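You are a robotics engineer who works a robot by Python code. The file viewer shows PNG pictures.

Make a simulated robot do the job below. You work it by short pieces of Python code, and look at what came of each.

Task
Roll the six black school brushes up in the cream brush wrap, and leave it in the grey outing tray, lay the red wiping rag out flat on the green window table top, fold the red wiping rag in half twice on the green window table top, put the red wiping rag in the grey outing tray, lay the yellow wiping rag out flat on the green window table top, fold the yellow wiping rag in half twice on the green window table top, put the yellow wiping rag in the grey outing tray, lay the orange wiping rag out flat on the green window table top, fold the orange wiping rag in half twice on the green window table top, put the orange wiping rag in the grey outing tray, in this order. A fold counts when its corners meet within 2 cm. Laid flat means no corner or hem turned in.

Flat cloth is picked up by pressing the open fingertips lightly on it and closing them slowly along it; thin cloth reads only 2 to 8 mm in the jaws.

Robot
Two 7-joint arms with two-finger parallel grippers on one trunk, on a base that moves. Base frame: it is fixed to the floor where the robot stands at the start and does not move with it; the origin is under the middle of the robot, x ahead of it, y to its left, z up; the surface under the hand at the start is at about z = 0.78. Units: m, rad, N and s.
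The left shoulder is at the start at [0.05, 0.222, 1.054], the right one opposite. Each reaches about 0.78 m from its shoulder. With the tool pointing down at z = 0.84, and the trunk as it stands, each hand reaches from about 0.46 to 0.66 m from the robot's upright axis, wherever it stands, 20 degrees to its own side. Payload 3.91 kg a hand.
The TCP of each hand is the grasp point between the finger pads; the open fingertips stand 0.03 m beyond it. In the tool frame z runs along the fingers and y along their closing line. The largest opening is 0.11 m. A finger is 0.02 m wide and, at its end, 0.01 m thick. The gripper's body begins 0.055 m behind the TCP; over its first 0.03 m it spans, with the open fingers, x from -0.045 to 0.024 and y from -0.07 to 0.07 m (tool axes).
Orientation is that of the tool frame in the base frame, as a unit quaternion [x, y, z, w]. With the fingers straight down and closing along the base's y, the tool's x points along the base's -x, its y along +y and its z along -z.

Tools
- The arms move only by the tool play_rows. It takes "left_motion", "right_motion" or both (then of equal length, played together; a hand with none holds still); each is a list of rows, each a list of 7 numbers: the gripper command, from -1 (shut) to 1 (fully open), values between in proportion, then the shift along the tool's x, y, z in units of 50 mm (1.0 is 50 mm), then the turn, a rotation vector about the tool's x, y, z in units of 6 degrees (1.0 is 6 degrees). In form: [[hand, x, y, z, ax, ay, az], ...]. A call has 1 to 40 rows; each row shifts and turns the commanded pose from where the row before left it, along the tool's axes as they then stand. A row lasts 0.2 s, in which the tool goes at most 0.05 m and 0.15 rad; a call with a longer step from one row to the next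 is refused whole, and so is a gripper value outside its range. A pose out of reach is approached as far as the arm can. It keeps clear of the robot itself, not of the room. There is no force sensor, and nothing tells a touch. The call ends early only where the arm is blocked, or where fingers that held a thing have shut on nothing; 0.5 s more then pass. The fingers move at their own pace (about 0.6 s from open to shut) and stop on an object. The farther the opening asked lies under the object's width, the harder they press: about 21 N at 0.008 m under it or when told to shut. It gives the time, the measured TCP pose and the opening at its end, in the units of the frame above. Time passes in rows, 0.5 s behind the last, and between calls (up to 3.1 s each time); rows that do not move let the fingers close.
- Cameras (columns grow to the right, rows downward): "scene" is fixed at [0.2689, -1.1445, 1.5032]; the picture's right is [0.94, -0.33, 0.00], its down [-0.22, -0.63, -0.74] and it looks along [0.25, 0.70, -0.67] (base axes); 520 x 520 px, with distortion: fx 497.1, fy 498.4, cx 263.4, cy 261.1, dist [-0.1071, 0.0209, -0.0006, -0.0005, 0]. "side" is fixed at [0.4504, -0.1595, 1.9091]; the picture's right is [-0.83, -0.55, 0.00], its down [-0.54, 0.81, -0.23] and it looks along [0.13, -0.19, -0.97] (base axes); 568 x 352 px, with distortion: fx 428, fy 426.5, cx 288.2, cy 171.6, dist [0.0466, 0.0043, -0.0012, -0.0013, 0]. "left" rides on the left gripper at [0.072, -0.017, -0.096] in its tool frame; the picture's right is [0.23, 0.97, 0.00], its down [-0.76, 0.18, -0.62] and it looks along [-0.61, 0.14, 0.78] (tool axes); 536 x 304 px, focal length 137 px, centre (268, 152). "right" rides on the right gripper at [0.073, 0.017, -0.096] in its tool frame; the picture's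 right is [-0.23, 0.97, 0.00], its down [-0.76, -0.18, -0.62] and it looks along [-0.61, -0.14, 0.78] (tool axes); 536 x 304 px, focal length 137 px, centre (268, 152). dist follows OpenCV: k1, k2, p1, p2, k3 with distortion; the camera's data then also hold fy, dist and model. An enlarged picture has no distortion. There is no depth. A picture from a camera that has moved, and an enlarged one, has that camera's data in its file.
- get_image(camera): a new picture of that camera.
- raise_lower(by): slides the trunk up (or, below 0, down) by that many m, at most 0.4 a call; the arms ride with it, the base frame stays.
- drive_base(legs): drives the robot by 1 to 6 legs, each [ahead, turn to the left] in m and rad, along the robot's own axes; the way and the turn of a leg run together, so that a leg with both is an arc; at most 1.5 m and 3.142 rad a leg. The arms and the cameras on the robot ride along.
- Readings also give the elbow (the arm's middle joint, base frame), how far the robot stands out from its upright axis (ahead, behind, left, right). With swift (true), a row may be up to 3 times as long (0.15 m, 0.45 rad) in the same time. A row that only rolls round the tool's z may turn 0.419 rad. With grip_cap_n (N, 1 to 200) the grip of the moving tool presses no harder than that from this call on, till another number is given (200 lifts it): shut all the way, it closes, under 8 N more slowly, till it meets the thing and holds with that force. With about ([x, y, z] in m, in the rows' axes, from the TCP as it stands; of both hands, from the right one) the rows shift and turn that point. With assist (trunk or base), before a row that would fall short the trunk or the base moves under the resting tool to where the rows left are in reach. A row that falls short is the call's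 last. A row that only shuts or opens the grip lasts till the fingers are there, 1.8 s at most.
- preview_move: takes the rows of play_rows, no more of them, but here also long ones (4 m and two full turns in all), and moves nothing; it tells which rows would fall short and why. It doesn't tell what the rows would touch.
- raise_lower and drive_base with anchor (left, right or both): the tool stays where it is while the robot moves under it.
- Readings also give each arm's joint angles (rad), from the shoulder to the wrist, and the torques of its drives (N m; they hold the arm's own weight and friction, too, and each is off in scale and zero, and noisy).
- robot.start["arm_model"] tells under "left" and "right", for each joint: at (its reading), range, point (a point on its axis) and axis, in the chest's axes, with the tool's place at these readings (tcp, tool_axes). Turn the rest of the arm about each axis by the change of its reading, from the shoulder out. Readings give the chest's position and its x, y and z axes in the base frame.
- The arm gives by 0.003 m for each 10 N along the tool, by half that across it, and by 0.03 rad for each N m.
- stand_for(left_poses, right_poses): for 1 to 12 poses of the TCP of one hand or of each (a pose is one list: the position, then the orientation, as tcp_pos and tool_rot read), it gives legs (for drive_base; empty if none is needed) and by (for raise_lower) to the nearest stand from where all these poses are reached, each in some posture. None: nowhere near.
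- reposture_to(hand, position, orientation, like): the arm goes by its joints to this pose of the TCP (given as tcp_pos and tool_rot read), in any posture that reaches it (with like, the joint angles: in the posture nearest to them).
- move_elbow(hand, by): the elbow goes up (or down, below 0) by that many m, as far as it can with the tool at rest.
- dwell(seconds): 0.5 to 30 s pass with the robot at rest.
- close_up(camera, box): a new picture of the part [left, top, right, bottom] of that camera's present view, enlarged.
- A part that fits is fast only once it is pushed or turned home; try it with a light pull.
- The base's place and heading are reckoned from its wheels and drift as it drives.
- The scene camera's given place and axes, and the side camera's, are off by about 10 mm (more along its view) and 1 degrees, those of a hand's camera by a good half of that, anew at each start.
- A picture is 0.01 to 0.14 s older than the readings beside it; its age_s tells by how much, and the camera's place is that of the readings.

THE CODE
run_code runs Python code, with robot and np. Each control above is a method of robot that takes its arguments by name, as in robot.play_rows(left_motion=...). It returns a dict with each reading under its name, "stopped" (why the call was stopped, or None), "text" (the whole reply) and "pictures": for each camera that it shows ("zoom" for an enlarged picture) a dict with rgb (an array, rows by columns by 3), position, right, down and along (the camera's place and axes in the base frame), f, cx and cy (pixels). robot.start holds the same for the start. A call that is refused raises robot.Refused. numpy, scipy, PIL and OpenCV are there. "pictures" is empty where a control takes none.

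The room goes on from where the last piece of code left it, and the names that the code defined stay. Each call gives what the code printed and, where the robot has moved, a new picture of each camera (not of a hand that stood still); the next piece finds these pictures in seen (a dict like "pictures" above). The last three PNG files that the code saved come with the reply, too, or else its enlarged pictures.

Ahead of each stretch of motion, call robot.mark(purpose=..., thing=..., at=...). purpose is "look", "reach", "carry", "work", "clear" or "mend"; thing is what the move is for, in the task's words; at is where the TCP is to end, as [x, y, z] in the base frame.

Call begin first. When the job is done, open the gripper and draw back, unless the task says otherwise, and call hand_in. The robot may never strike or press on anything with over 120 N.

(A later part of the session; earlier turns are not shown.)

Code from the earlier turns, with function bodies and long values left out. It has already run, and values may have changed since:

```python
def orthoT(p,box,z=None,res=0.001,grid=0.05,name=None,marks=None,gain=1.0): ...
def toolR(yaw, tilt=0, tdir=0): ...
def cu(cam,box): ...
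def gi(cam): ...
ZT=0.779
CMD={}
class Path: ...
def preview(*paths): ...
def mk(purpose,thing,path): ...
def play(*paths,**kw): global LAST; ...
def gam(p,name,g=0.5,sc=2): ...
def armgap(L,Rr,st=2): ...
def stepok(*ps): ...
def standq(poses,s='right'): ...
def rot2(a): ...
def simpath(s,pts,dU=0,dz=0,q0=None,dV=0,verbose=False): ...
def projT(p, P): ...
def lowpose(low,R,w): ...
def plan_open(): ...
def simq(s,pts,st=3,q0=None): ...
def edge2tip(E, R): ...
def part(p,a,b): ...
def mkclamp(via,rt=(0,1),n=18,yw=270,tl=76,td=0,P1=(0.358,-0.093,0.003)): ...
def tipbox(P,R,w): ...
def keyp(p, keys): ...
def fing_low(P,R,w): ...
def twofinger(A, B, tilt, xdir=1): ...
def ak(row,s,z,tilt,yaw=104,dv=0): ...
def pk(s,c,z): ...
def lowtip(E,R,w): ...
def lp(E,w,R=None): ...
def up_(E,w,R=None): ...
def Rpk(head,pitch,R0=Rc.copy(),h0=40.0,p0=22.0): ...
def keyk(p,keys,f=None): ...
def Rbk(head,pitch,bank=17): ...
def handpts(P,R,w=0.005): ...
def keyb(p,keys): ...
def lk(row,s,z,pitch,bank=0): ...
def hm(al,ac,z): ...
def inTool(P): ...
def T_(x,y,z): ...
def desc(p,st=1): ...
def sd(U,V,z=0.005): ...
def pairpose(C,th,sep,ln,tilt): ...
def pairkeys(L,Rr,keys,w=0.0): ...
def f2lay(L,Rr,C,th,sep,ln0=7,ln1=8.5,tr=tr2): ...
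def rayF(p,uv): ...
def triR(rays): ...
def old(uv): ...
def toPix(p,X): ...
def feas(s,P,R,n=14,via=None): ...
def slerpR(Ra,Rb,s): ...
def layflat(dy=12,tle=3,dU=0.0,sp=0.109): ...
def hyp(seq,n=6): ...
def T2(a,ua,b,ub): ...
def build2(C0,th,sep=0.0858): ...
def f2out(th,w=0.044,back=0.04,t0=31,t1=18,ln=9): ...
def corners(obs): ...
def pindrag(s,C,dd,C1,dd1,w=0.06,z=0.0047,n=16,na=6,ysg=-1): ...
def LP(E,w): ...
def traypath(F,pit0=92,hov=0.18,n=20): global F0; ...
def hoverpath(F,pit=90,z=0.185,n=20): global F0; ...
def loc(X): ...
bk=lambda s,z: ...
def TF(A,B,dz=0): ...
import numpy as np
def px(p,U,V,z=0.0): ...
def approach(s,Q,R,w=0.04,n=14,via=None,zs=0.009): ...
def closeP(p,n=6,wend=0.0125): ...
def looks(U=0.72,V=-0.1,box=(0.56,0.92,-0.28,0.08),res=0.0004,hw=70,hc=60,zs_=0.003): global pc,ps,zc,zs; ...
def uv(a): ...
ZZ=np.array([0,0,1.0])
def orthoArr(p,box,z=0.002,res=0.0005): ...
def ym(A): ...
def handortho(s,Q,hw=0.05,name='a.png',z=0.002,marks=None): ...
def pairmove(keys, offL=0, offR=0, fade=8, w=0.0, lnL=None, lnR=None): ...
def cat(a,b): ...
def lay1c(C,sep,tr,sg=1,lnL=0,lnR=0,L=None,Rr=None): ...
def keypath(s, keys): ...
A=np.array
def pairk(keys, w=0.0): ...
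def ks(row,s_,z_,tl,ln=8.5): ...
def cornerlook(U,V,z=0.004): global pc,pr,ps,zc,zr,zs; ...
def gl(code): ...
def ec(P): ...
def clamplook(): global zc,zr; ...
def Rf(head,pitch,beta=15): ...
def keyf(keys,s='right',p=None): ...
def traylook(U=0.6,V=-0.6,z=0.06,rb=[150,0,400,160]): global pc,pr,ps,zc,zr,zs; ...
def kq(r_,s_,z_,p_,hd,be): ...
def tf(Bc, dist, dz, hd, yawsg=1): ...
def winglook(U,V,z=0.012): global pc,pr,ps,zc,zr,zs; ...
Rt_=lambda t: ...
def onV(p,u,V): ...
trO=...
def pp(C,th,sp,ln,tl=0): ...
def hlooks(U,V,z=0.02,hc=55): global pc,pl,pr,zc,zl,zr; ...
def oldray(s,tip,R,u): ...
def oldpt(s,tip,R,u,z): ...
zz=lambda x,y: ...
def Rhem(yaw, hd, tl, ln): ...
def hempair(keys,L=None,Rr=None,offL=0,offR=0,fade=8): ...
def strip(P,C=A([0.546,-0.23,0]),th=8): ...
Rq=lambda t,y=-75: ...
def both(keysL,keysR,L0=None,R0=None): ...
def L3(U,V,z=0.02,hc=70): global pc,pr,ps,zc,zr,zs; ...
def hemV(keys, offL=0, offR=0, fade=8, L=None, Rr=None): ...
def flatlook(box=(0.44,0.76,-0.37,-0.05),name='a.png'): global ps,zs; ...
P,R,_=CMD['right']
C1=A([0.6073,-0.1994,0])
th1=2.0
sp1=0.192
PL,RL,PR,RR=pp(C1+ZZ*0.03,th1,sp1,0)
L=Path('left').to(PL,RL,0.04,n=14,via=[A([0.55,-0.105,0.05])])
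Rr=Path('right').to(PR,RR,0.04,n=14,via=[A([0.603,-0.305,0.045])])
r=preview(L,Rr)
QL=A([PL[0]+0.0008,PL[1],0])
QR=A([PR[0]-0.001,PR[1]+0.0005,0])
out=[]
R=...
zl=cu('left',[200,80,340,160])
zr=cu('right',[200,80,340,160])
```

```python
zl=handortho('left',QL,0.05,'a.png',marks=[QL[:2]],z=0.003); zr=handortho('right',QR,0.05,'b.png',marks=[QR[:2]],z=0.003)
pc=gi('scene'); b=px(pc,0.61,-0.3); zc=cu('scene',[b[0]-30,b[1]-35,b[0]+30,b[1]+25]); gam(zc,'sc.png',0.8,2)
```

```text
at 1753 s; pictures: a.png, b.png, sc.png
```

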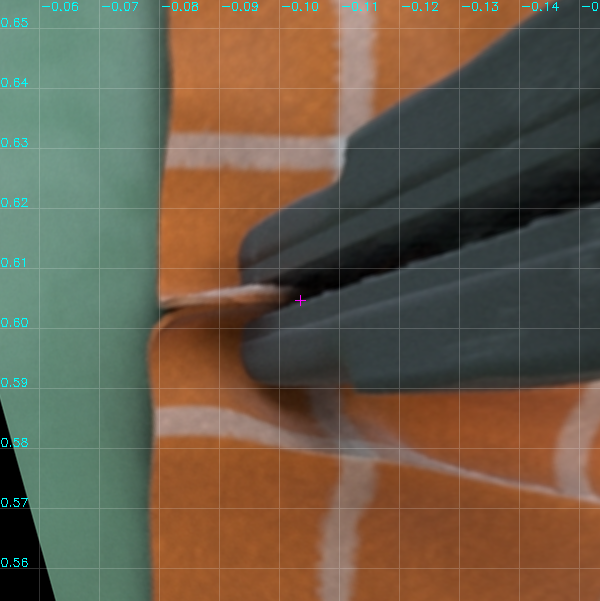

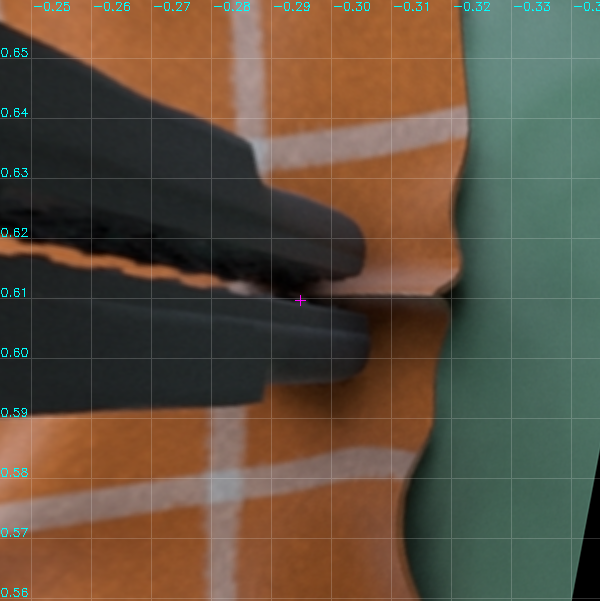

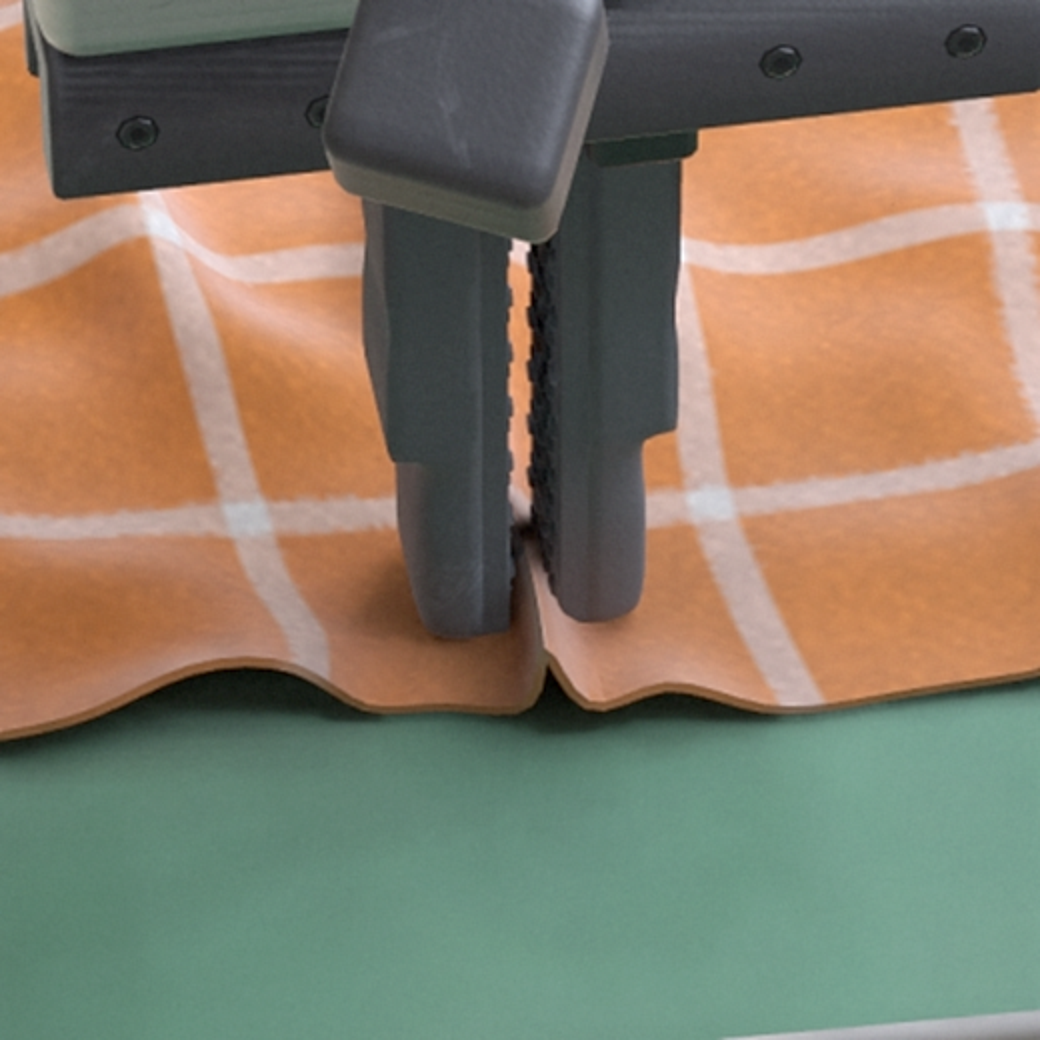

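```python
c=(CMD['left'][0]+CMD['right'][0])/2
K1=[(0,c[0],c[1],c[2],1.5,0.1915,0,0),(5,c[0]-0.001,c[1]-0.001,0.06,2,0.1912,0,0),(9,0.60,-0.21,0.125,8,0.191,0,0),(17,0.572,-0.265,0.148,52,0.191,0,0),(25,0.548,-0.33,0.141,95,0.191,0,0)]
L,Rr=pairmove(K1); print(stepok(L),stepok(Rr)); armgap(L,Rr,2); r=preview(L,Rr)
# the lay that follows
C2=A([0.548,-0.33,0]); L2=Path('left'); R2=Path('right'); L2.pts=[L.pts[-1]]; R2.pts=[Rr.pts[-1]]
for s_,z_,t_ in trO[1:]:
    a,b,c_,d2=pp(C2+uv(95)*s_+ZZ*z_,95,0.191,0,t_); L2.add(a,b,0); R2.add(c_,d2,0)
La=Path('left'); La.pts=L.pts+L2.pts[1:]; Ra=Path('right'); Ra.pts=Rr.pts+R2.pts[1:]
armgap(La,Ra,3); r2=preview(La,Ra); print(stepok(La),stepok(Ra))
```

```text
max step 0.115 0.02
max step 0.115 0.02
True True
(0, 95, (0.09)) (2, 95, (0.11)) (4, 95, (0.13)) (6, 95, (0.16)) (8, 95, (0.2)) (10, 95, (0.26)) (12, 94, (0.22)) (14, 94, (0.23)) (16, 94, (0.28)) (18, 94, (0.28)) (20, 94, (0.28)) (22, 87, (0.36)) (24, 70, (0.36)) (25, 60, (0.36))
[ 2.29 -0.23 -1.89  1.57  2.34 -1.18  1.61] [ 1.88  0.49 -1.73  1.49 -1.3   1.58  0.89]
25 rows: every row is in reach
(0, 95, (0.09)) (3, 95, (0.12)) (6, 95, (0.16)) (9, 95, (0.26)) (12, 94, (0.22)) (15, 94, (0.23)) (18, 94, (0.28)) (21, 94, (0.37)) (24, 70, (0.36)) (27, 63, (0.34)) (30, 75, (0.33)) (33, 82, (0.3)) (36, 84, (0.26)) (39, 78, (0.16)) (40, 77, (0.16))
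[ 2.22  0.33 -2.5   2.39  1.18 -0.28  2.2 ] [ 1.62 -0.36 -1.98  0.8  -1.45  1.68  1.04]
40 rows: every row is in reach
max step 0.115 0.02
max step 0.115 0.02
True True
at 1753 s; pictures: scene, side
```

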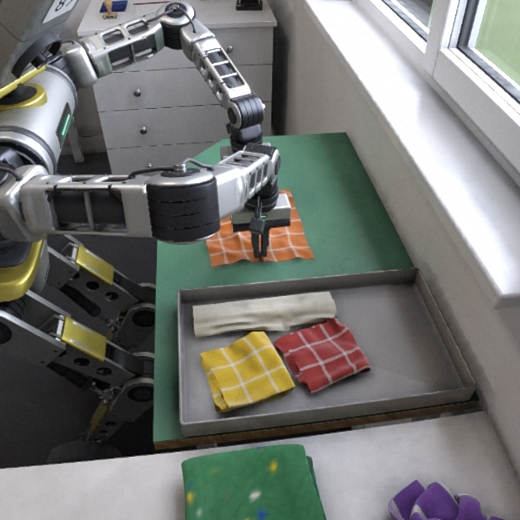

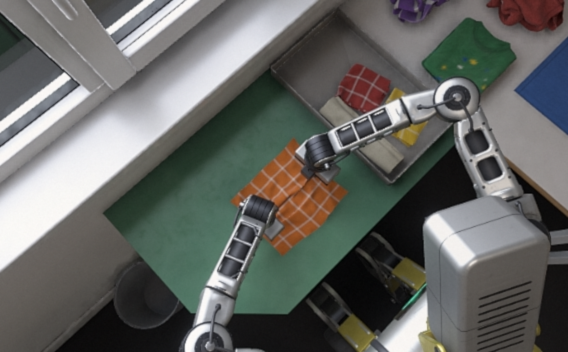

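```python
C2=A([0.556,-0.33,0]); th2=93
K1[-1]=(25,C2[0],C2[1],0.141,th2,0.191,0,0)
L,Rr=pairmove(K1)
L2=Path('left'); R2=Path('right'); L2.pts=[L.pts[-1]]; R2.pts=[Rr.pts[-1]]
for s_,z_,t_ in trO[1:]:
    a,b,c_,d2=pp(C2+uv(th2)*s_+ZZ*z_,th2,0.191,0,t_); L2.add(a,b,0); R2.add(c_,d2,0)
La=Path('left'); La.pts=L.pts+L2.pts[1:]; Ra=Path('right'); Ra.pts=Rr.pts+R2.pts[1:]
armgap(La,Ra,5); r2=preview(La,Ra)
if 'short' not in r2['text'] and stepok(La) and stepok(Ra):
    mk('work','orange wiping rag',Rr); play(L,Rr); hlooks(0.556,-0.33,0.07,60)
```

```text
(0, 95, (0.09)) (5, 95, (0.14)) (10, 95, (0.26)) (15, 94, (0.23)) (20, 94, (0.28)) (25, 60, (0.36)) (30, 74, (0.33)) (35, 81, (0.27)) (40, 62, (0.16))
[ 2.21  0.36 -2.51  2.34  1.43 -0.27  1.88] [ 1.48 -0.36 -1.7   0.68 -1.79  1.81  0.98]
40 rows: every row is in reach
max step 0.115 0.02
max step 0.115 0.02
left tip [ 0.461  -0.3354  0.1395] err mm [ 0.3 -0.4 -1.5] rot err [0.1 0.1 0.2] w 0.0028 q [ 2.27 -0.22 -1.9   1.56  2.32 -1.19  1.56] tq [8.46, 5.72, 3.97, -3.21]
right tip [ 0.6512 -0.3262  0.1398] err mm [-0.2 -1.2 -1.2] rot err [-0.2 -0.1  0.3] w 0.0022 q [ 1.87  0.49 -1.73  1.46 -1.31  1.58  0.9 ] tq [14.54, 0.47, 6.63, -1.0]
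at 1759 s; pictures: scene, right, left, side, l.png, r.png, sc.png
```

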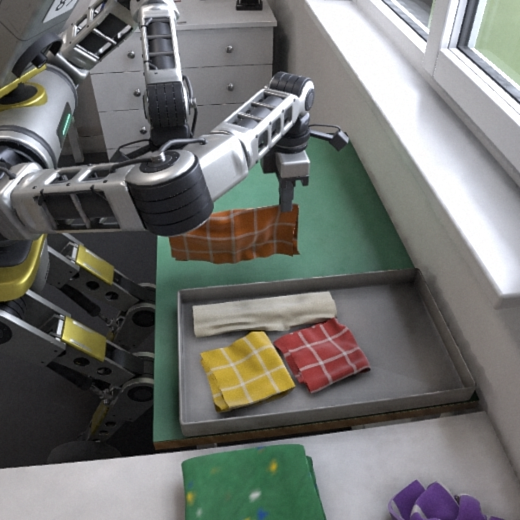

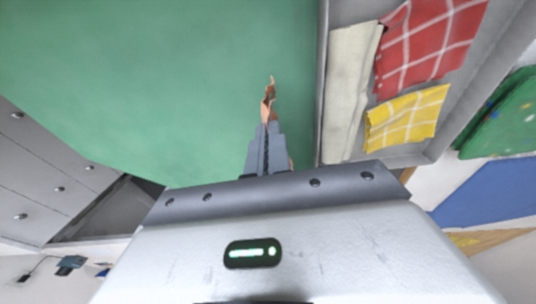

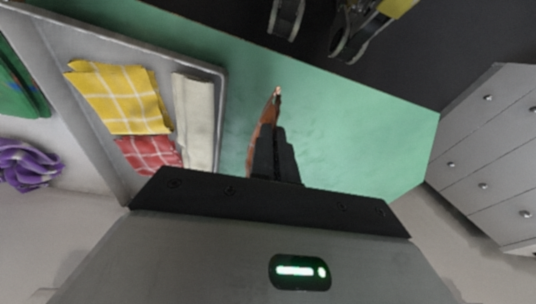

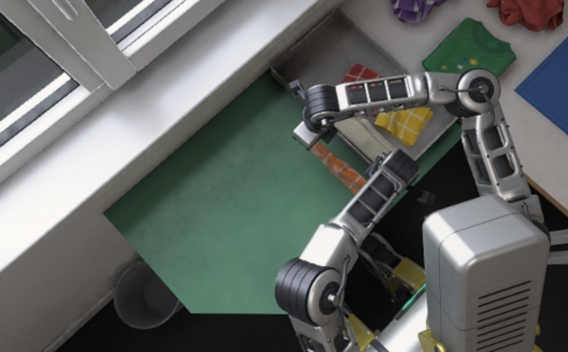

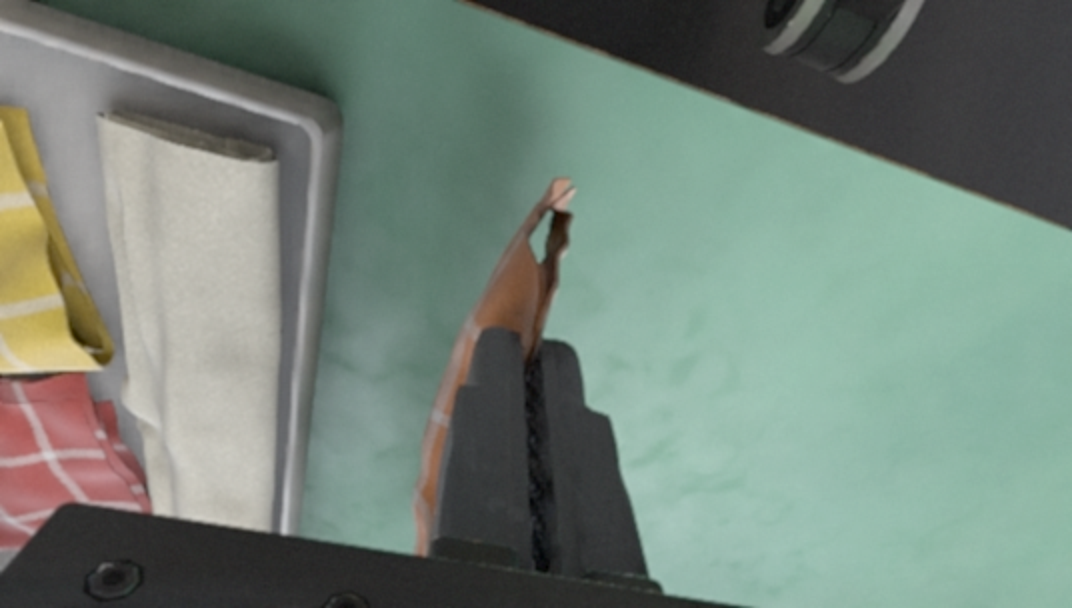

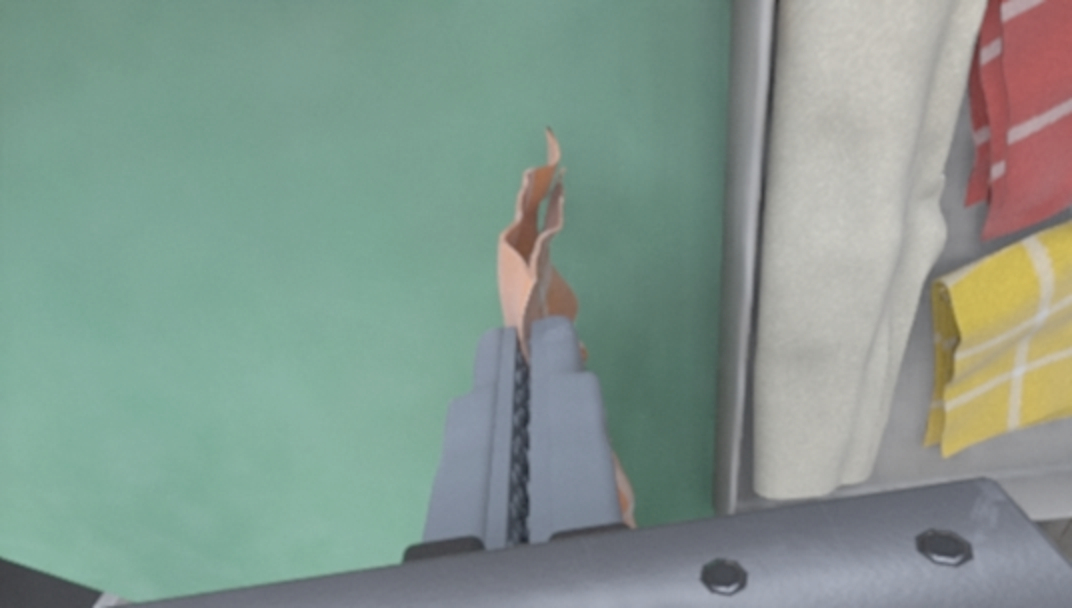

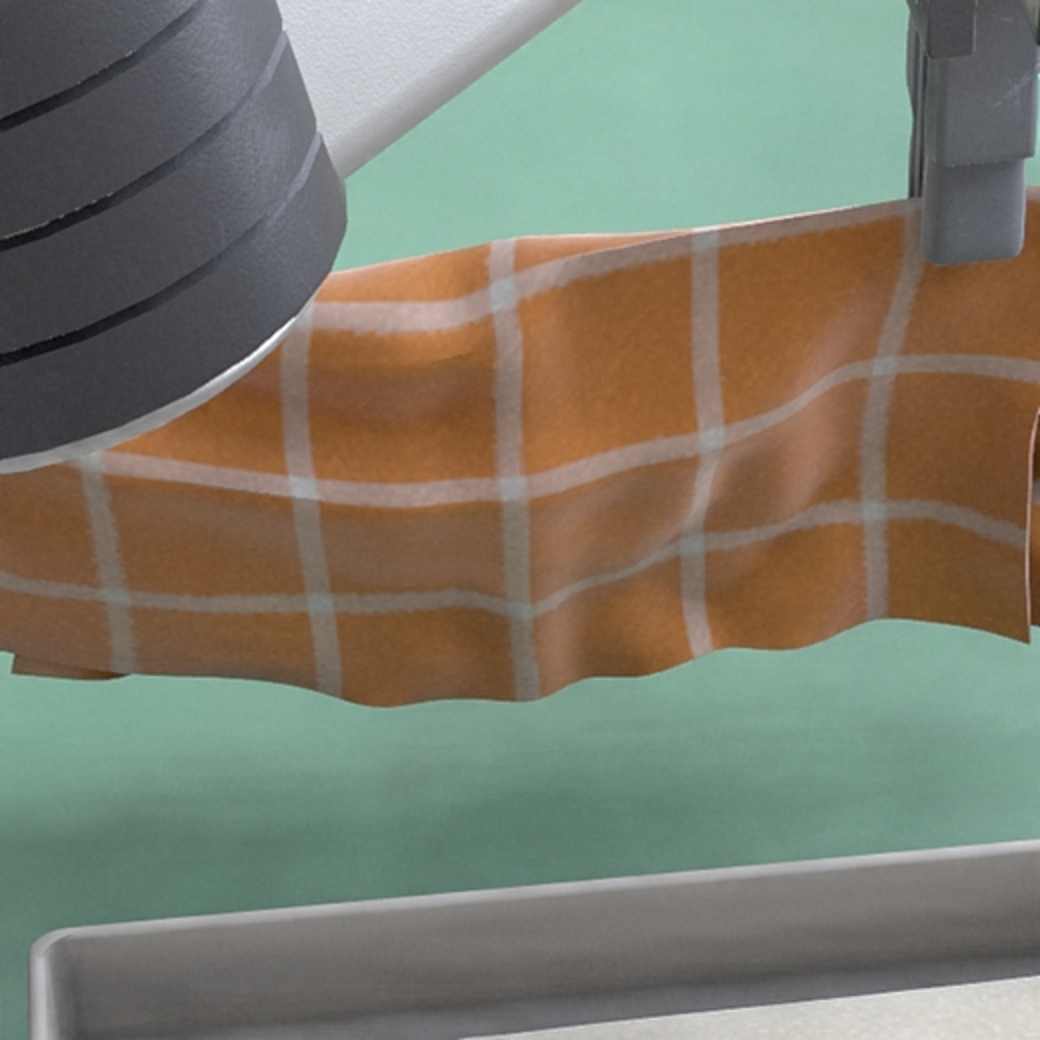

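```python
L2=Path('left'); R2=Path('right')
for s_,z_,t_ in trO[1:]:
    k=t_/25; a,b,c_,d2=pp(C2+uv(th2)*s_+ZZ*z_,th2,0.191,0,t_); d2=pp(C2,th2,0.191,-5*k,t_)[3]; L2.add(a,b,0); R2.add(c_,d2,0)
print(stepok(L2),stepok(R2)); armgap(L2,R2,3); r=preview(L2,R2)
if 'short' not in r['text']:
    mk('work','orange wiping rag',R2); play(L2,R2); flatlook((0.39,0.71,-0.39,-0.07))
    pc=gi('scene'); b=px(pc,0.55,-0.23); zc=cu('scene',[b[0]-70,b[1]-65,b[0]+70,b[1]+65]); gam(zc,'sc.png',0.8,2)
```

```text
max step 0.052 0.019
max step 0.053 0.019
True True
(0, 61, (0.36)) (3, 67, (0.33)) (6, 75, (0.32)) (9, 77, (0.28)) (12, 72, (0.25)) (15, 67, (0.23))
[ 2.21  0.36 -2.51  2.34  1.41 -0.28  1.9 ] [ 1.63 -0.34 -1.98  0.85 -1.51  1.64  1.09]
15 rows: every row is in reach
left tip [ 0.4512 -0.1691  0.0095] err mm [-0.7 -0.9 -1.5] rot err [-0.2  0.1  0.1] w 0.0028 q [ 2.06  0.52 -2.36  2.34  1.4  -0.48  1.83] tq [9.03, -0.81, 3.95, -0.05]
right tip [ 0.642  -0.1601  0.0098] err mm [-0.7 -1.9 -1.2] rot err [-0.1 -0.3  0.1] w 0.0022 q [ 1.63 -0.33 -1.98  0.87 -1.52  1.64  1.1 ] tq [14.17, 1.08, 4.0, -0.85]
at 1763 s; pictures: scene, right, left, side, a.png, sc.png
```

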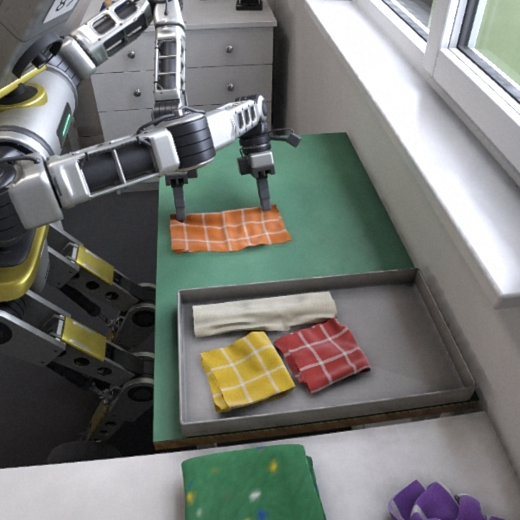

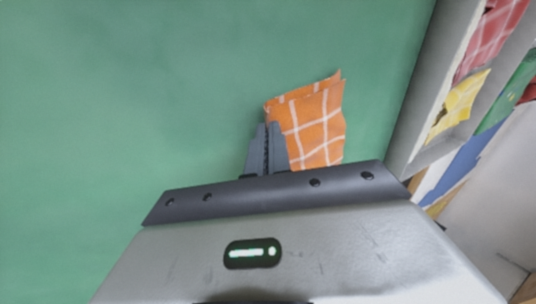

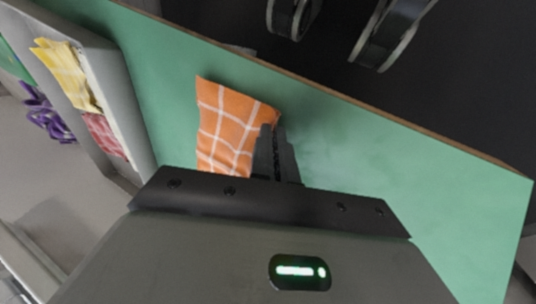

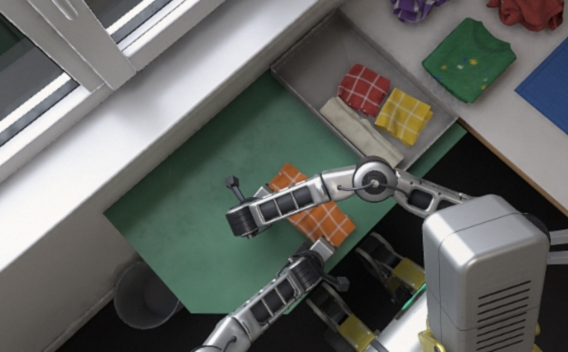

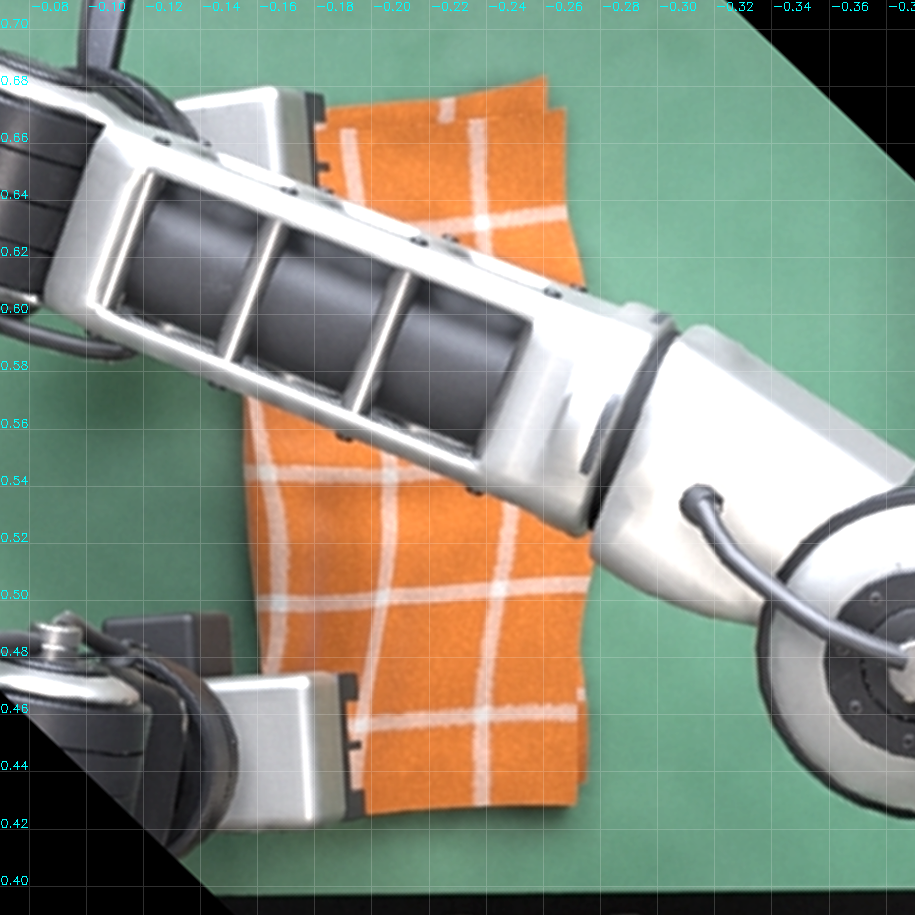

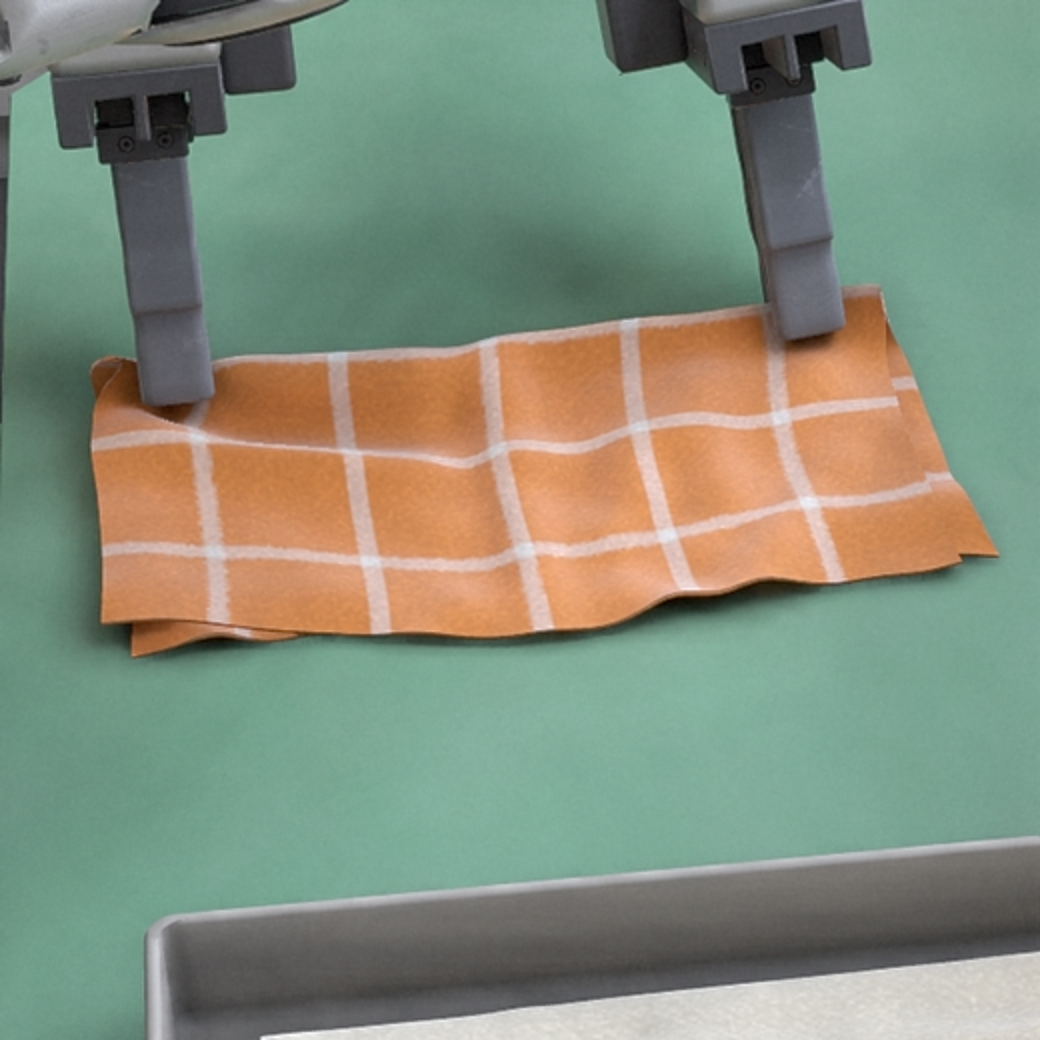

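```python
out=[]; d=uv(th2)
for k,s in enumerate(('left','right')):
    p=Path(s); P,R,_=CMD[s]; P=P.copy(); u=R[:,1]*(1 if R[2,1]>0 else -1); w=0.04
    for ww in (0.018,0.033,w,w): p.add(P+u*(ww-0.007)/2,R,ww)
    Pe=p.pts[-1][0]
    for i in range(1,6):
        f=i/5; Ri=pairpose(np.zeros(3),th2,0.09,(0,-5-3*f)[k],25-7*f)[k][1]
        p.add(Pe+d*0.03*f+A([0,0,0.02*f]),Ri,w)
    out.append(p)
L,Rr=out
L.to(A([0.47,-0.11,0.07]),toolR(165,8,-90),0.04,n=6); Rr.to(A([0.645,-0.19,0.085]),toolR(-5,8,0),0.04,n=6,via=[A([0.642,-0.14,0.07])])
Rr.to(A([0.63,-0.31,0.07]),toolR(-10),0.02,n=7); L.wait(7)
print(stepok(L),stepok(Rr)); armgap(L,Rr,2); r=preview(L,Rr)
if 'short' not in r['text']:
    mk('clear','orange wiping rag',Rr); play(L,Rr); flatlook((0.39,0.71,-0.39,-0.07))
    pc=gi('scene'); b=px(pc,0.55,-0.23); zc=cu('scene',[b[0]-70,b[1]-65,b[0]+70,b[1]+65]); gam(zc,'sc.png',0.8,2)
```

```text
max step 0.076 0.012
max step 0.059 0.023
True True
(0, 67, (0.23)) (2, 69, (0.24)) (4, 69, (0.24)) (6, 66, (0.25)) (8, 63, (0.26)) (10, 66, (0.27)) (12, 65, (0.28)) (14, 76, (0.2)) (16, 90, (0.21)) (18, 110, (0.21)) (20, 135, (0.16)) (22, 154, (0.16))
[ 2.26  0.58 -2.24  2.28  1.91 -0.9   1.14] [ 1.77  0.5  -1.79  1.59 -1.4   1.45  1.24]
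22 rows: every row is in reach
left tip [ 0.4693 -0.1108  0.069 ] err mm [-0.7 -0.8 -1. ] rot err [0.1 0.1 0.1] w 0.04 q [ 2.16  0.62 -2.14  2.28  1.85 -1.    1.19] tq [8.81, -1.08, 4.16, -1.48]
right tip [ 0.6292 -0.3115  0.0683] err mm [-0.8 -1.5 -1.7] rot err [-0.1 -0.2  0. ] w 0.0198 q [ 1.78  0.5  -1.81  1.6  -1.4   1.43  1.24] tq [14.2, 0.13, 6.33, -0.29]
at 1768 s; pictures: scene, right, left, side, a.png, sc.png
```

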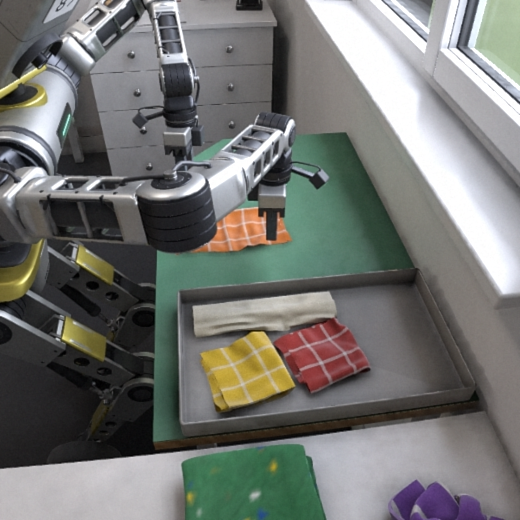

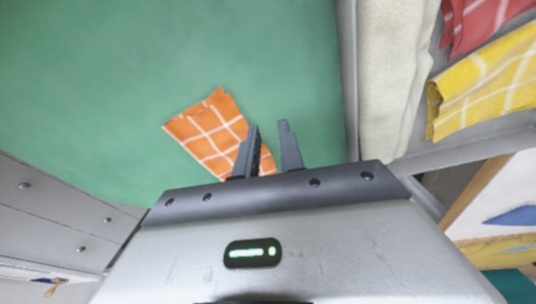

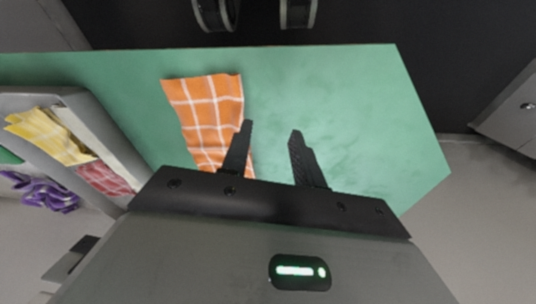

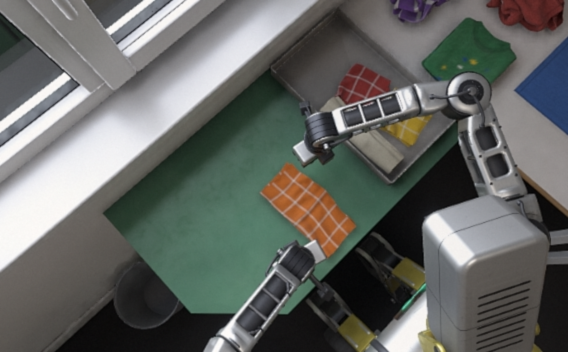

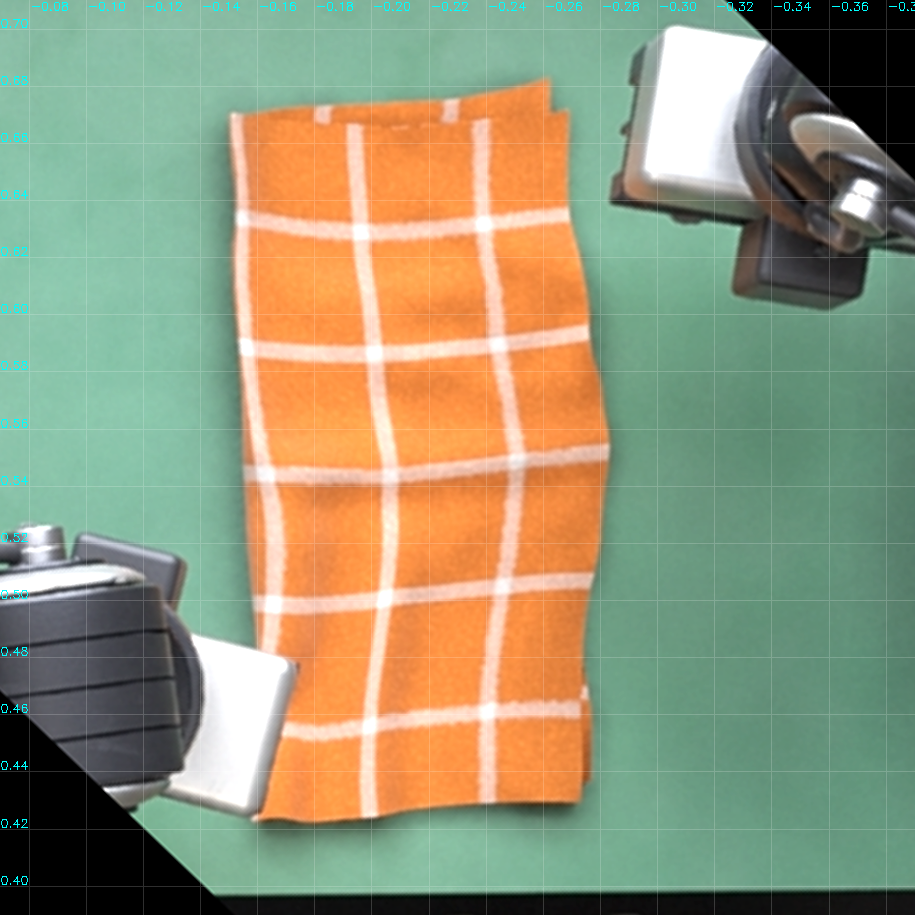

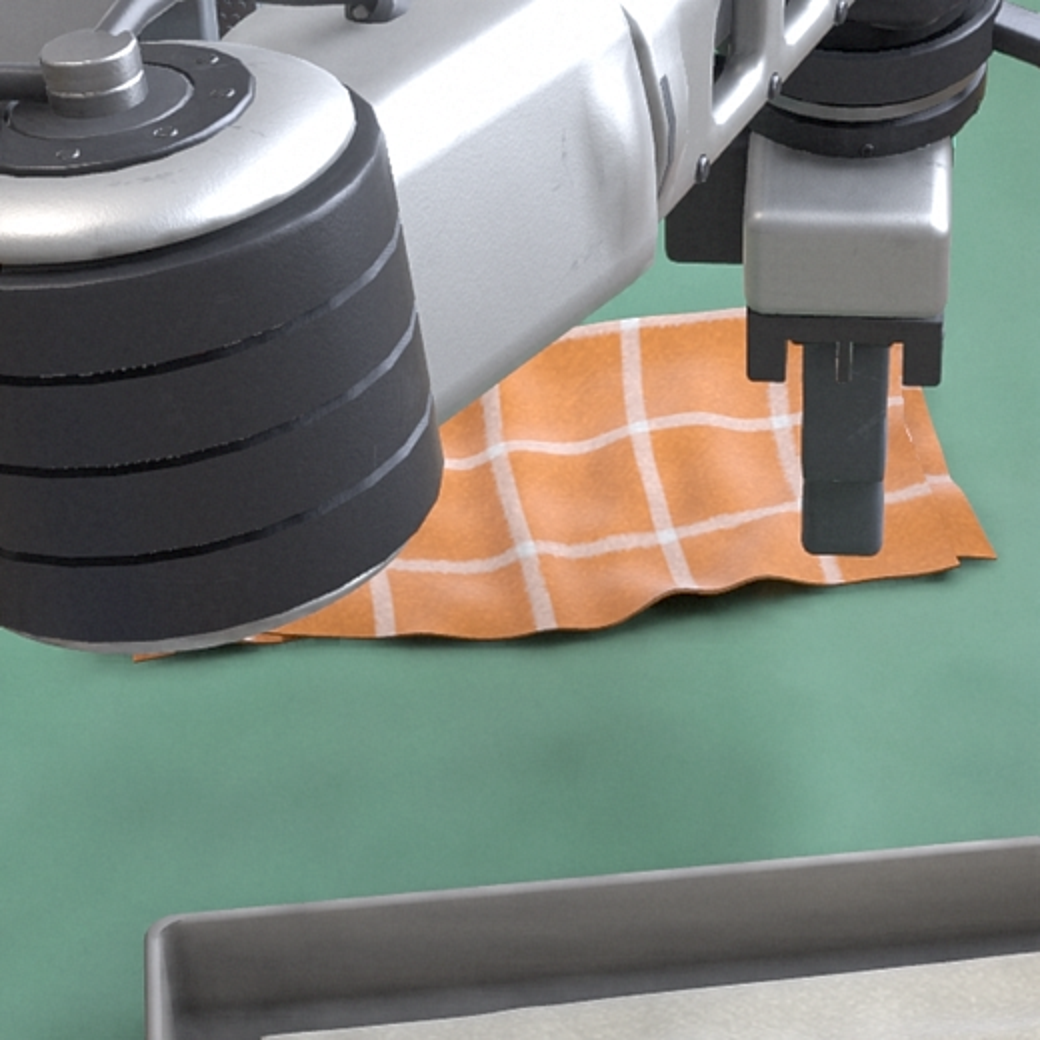

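```python
Q=A([0.59,-0.2752,0]); R_=toolR(-10+14)
p=Path('right').to(Q+ZZ*0.024,R_,0.0,n=7).add(Q+ZZ*0.013,R_,0).add(Q+ZZ*0.005,R_,0).add(Q+ZZ*0.0012,R_,0).wait(1)
p.to(Q+A([0.011,0.0035,0.0012]),toolR(8),0,n=6)
print(stepok(p)); armgap(Path('left'),p,3)
mk('work','orange wiping rag',p); play(p); flatlook((0.39,0.71,-0.39,-0.07)); zr=cu('right',[150,20,390,160]); gam(zr,'r.png',0.7,2); zl=cu('left',[140,50,300,170]); gam(zl,'l.png',0.7,2)
```

```text
max step 0.046 0.013
True
(0, 154, (0.16)) (3, 130, (0.16)) (6, 99, (0.16)) (9, 96, (0.16)) (12, 98, (0.16)) (15, 101, (0.16)) (17, 102, (0.16))
[ 2.17  0.63 -2.14  2.28  1.85 -1.    1.18] [ 1.66  0.41 -1.86  1.65 -1.51  1.31  1.09]
right tip [ 0.6001 -0.2726  0.0026] err mm [-0.9 -0.9  1.4] rot err [-0.2 -0.   0.1] w 0.0 q [ 1.66  0.41 -1.85  1.66 -1.51  1.33  1.09] tq [11.15, -0.21, 4.17, -0.36]
at 1771 s; pictures: scene, right, side, a.png, r.png, l.png
```

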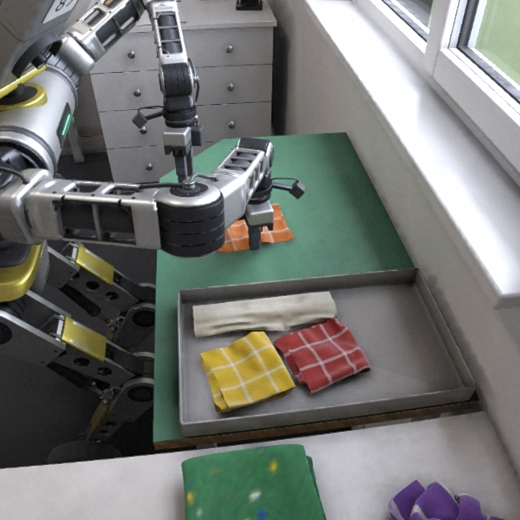

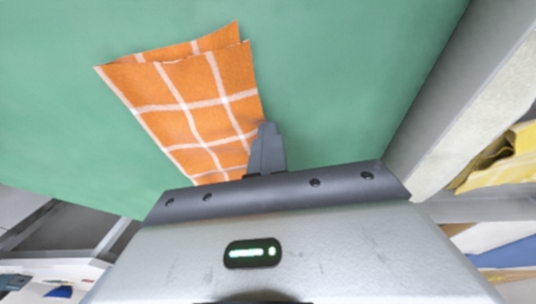

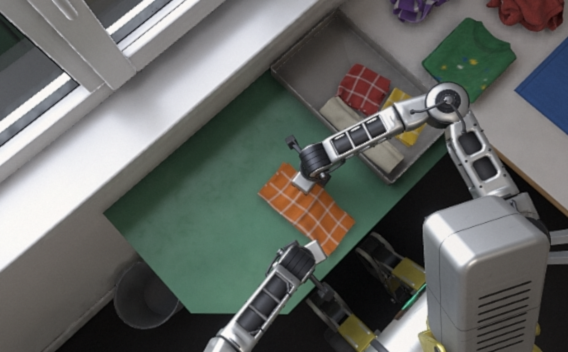

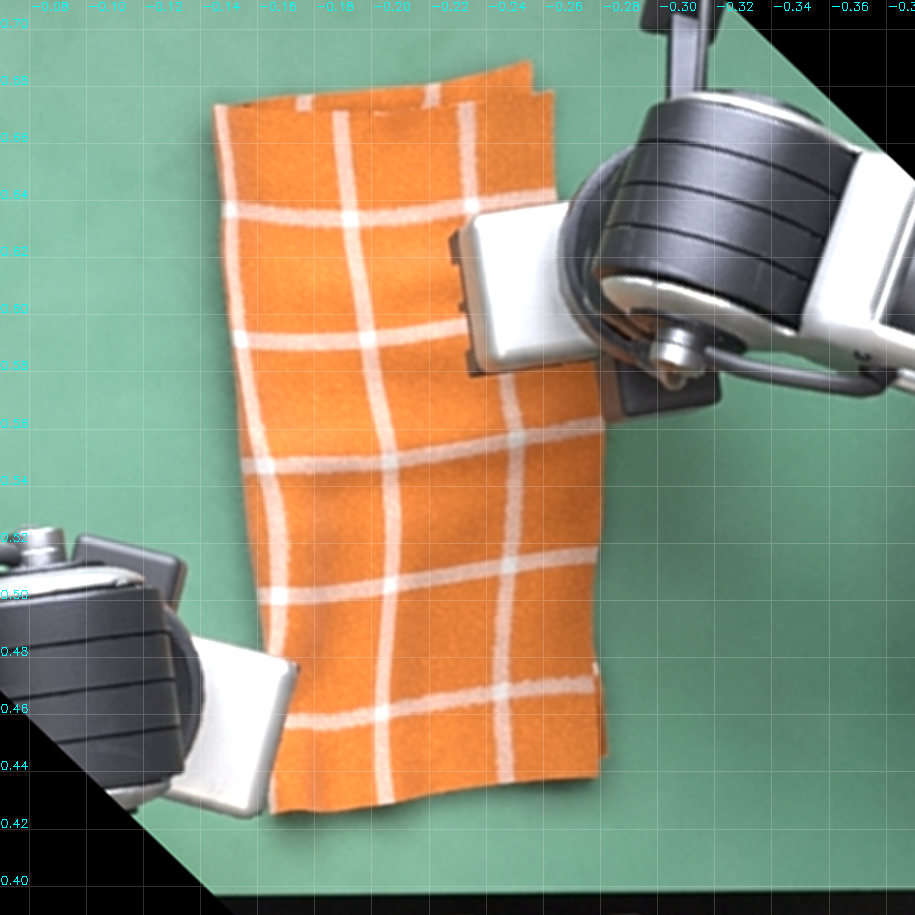

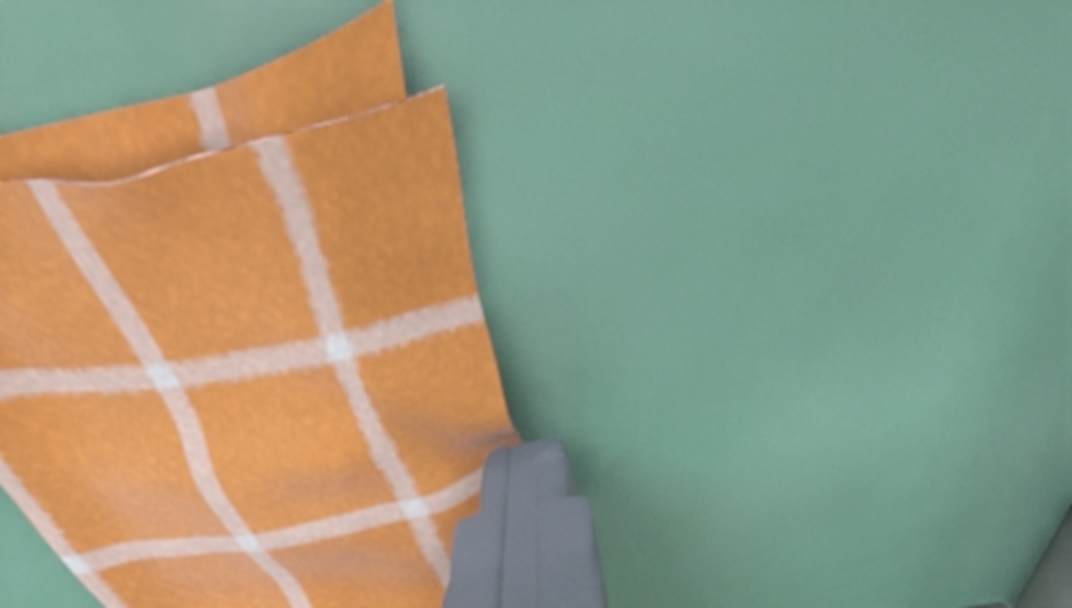

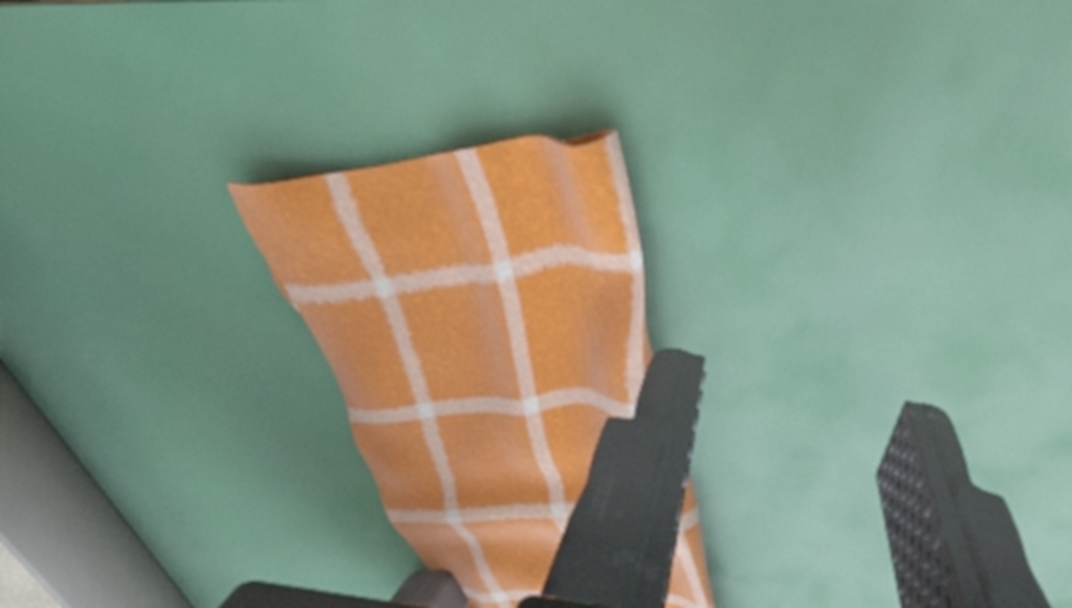

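```python
Q=A([0.449,-0.299,0]); R_=toolR(183)
p=Path('left').to(Q+ZZ*0.02,R_,0.0,n=13,via=[A([0.452,-0.24,0.06]),A([0.449,-0.29,0.04])])
print(stepok(p)); armgap(p,Path('right'),2); r=preview(p)
```

```text
max step 0.026 0.021
True
(0, 102, (0.16)) (2, 87, (0.16)) (4, 69, (0.15)) (6, 62, (0.15)) (8, 51, (0.14)) (10, 53, (0.13)) (12, 52, (0.24)) (13, 49, (0.24))
[ 2.02 -0.18 -2.03  1.78  1.96 -0.99  1.79] [ 1.65  0.41 -1.85  1.65 -1.51  1.32  1.08]
13 rows: every row is in reach
at 1771 s; pictures: scene, side
```

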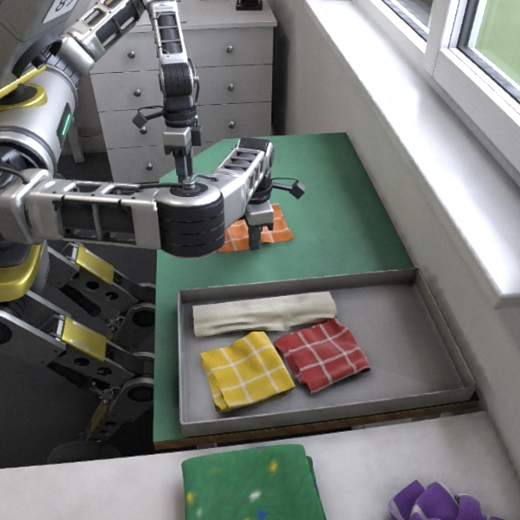

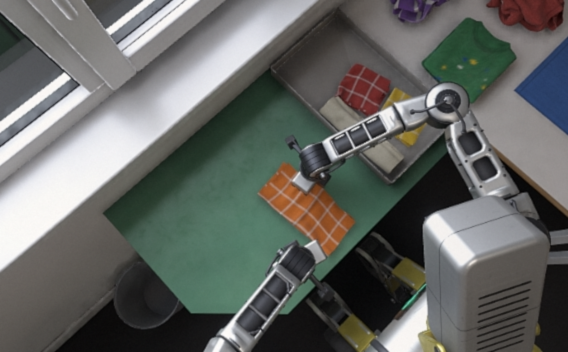

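```python
mk('reach','orange wiping rag',p); play(p)
pl=gi('left'); b=px(pl,0.445,-0.28,0.004); zl=cu('left',[b[0]-45,b[1]-28,b[0]+45,b[1]+28]); gam(zl,'l.png',0.6,2)
orthoT(zl,(0.42,0.48,-0.31,-0.25),z=ZT+0.002,res=0.0001,grid=0.01,name='a.png',gain=1.5)
pc=gi('scene'); b=px(pc,0.445,-0.28); zc=cu('scene',[b[0]-20,b[1]-20,b[0]+20,b[1]+20]); gam(zc,'sc.png',0.8,2)
```

```text
left tip [ 0.4486 -0.2991  0.0188] err mm [-0.4 -0.1 -1.2] rot err [-0.3  0.2  0.1] w 0.0 q [ 2.02 -0.18 -2.04  1.78  1.97 -0.98  1.78] tq [8.99, 3.1, 4.25, -1.78]
at 1774 s; pictures: scene, left, side, l.png, a.png, sc.png
```

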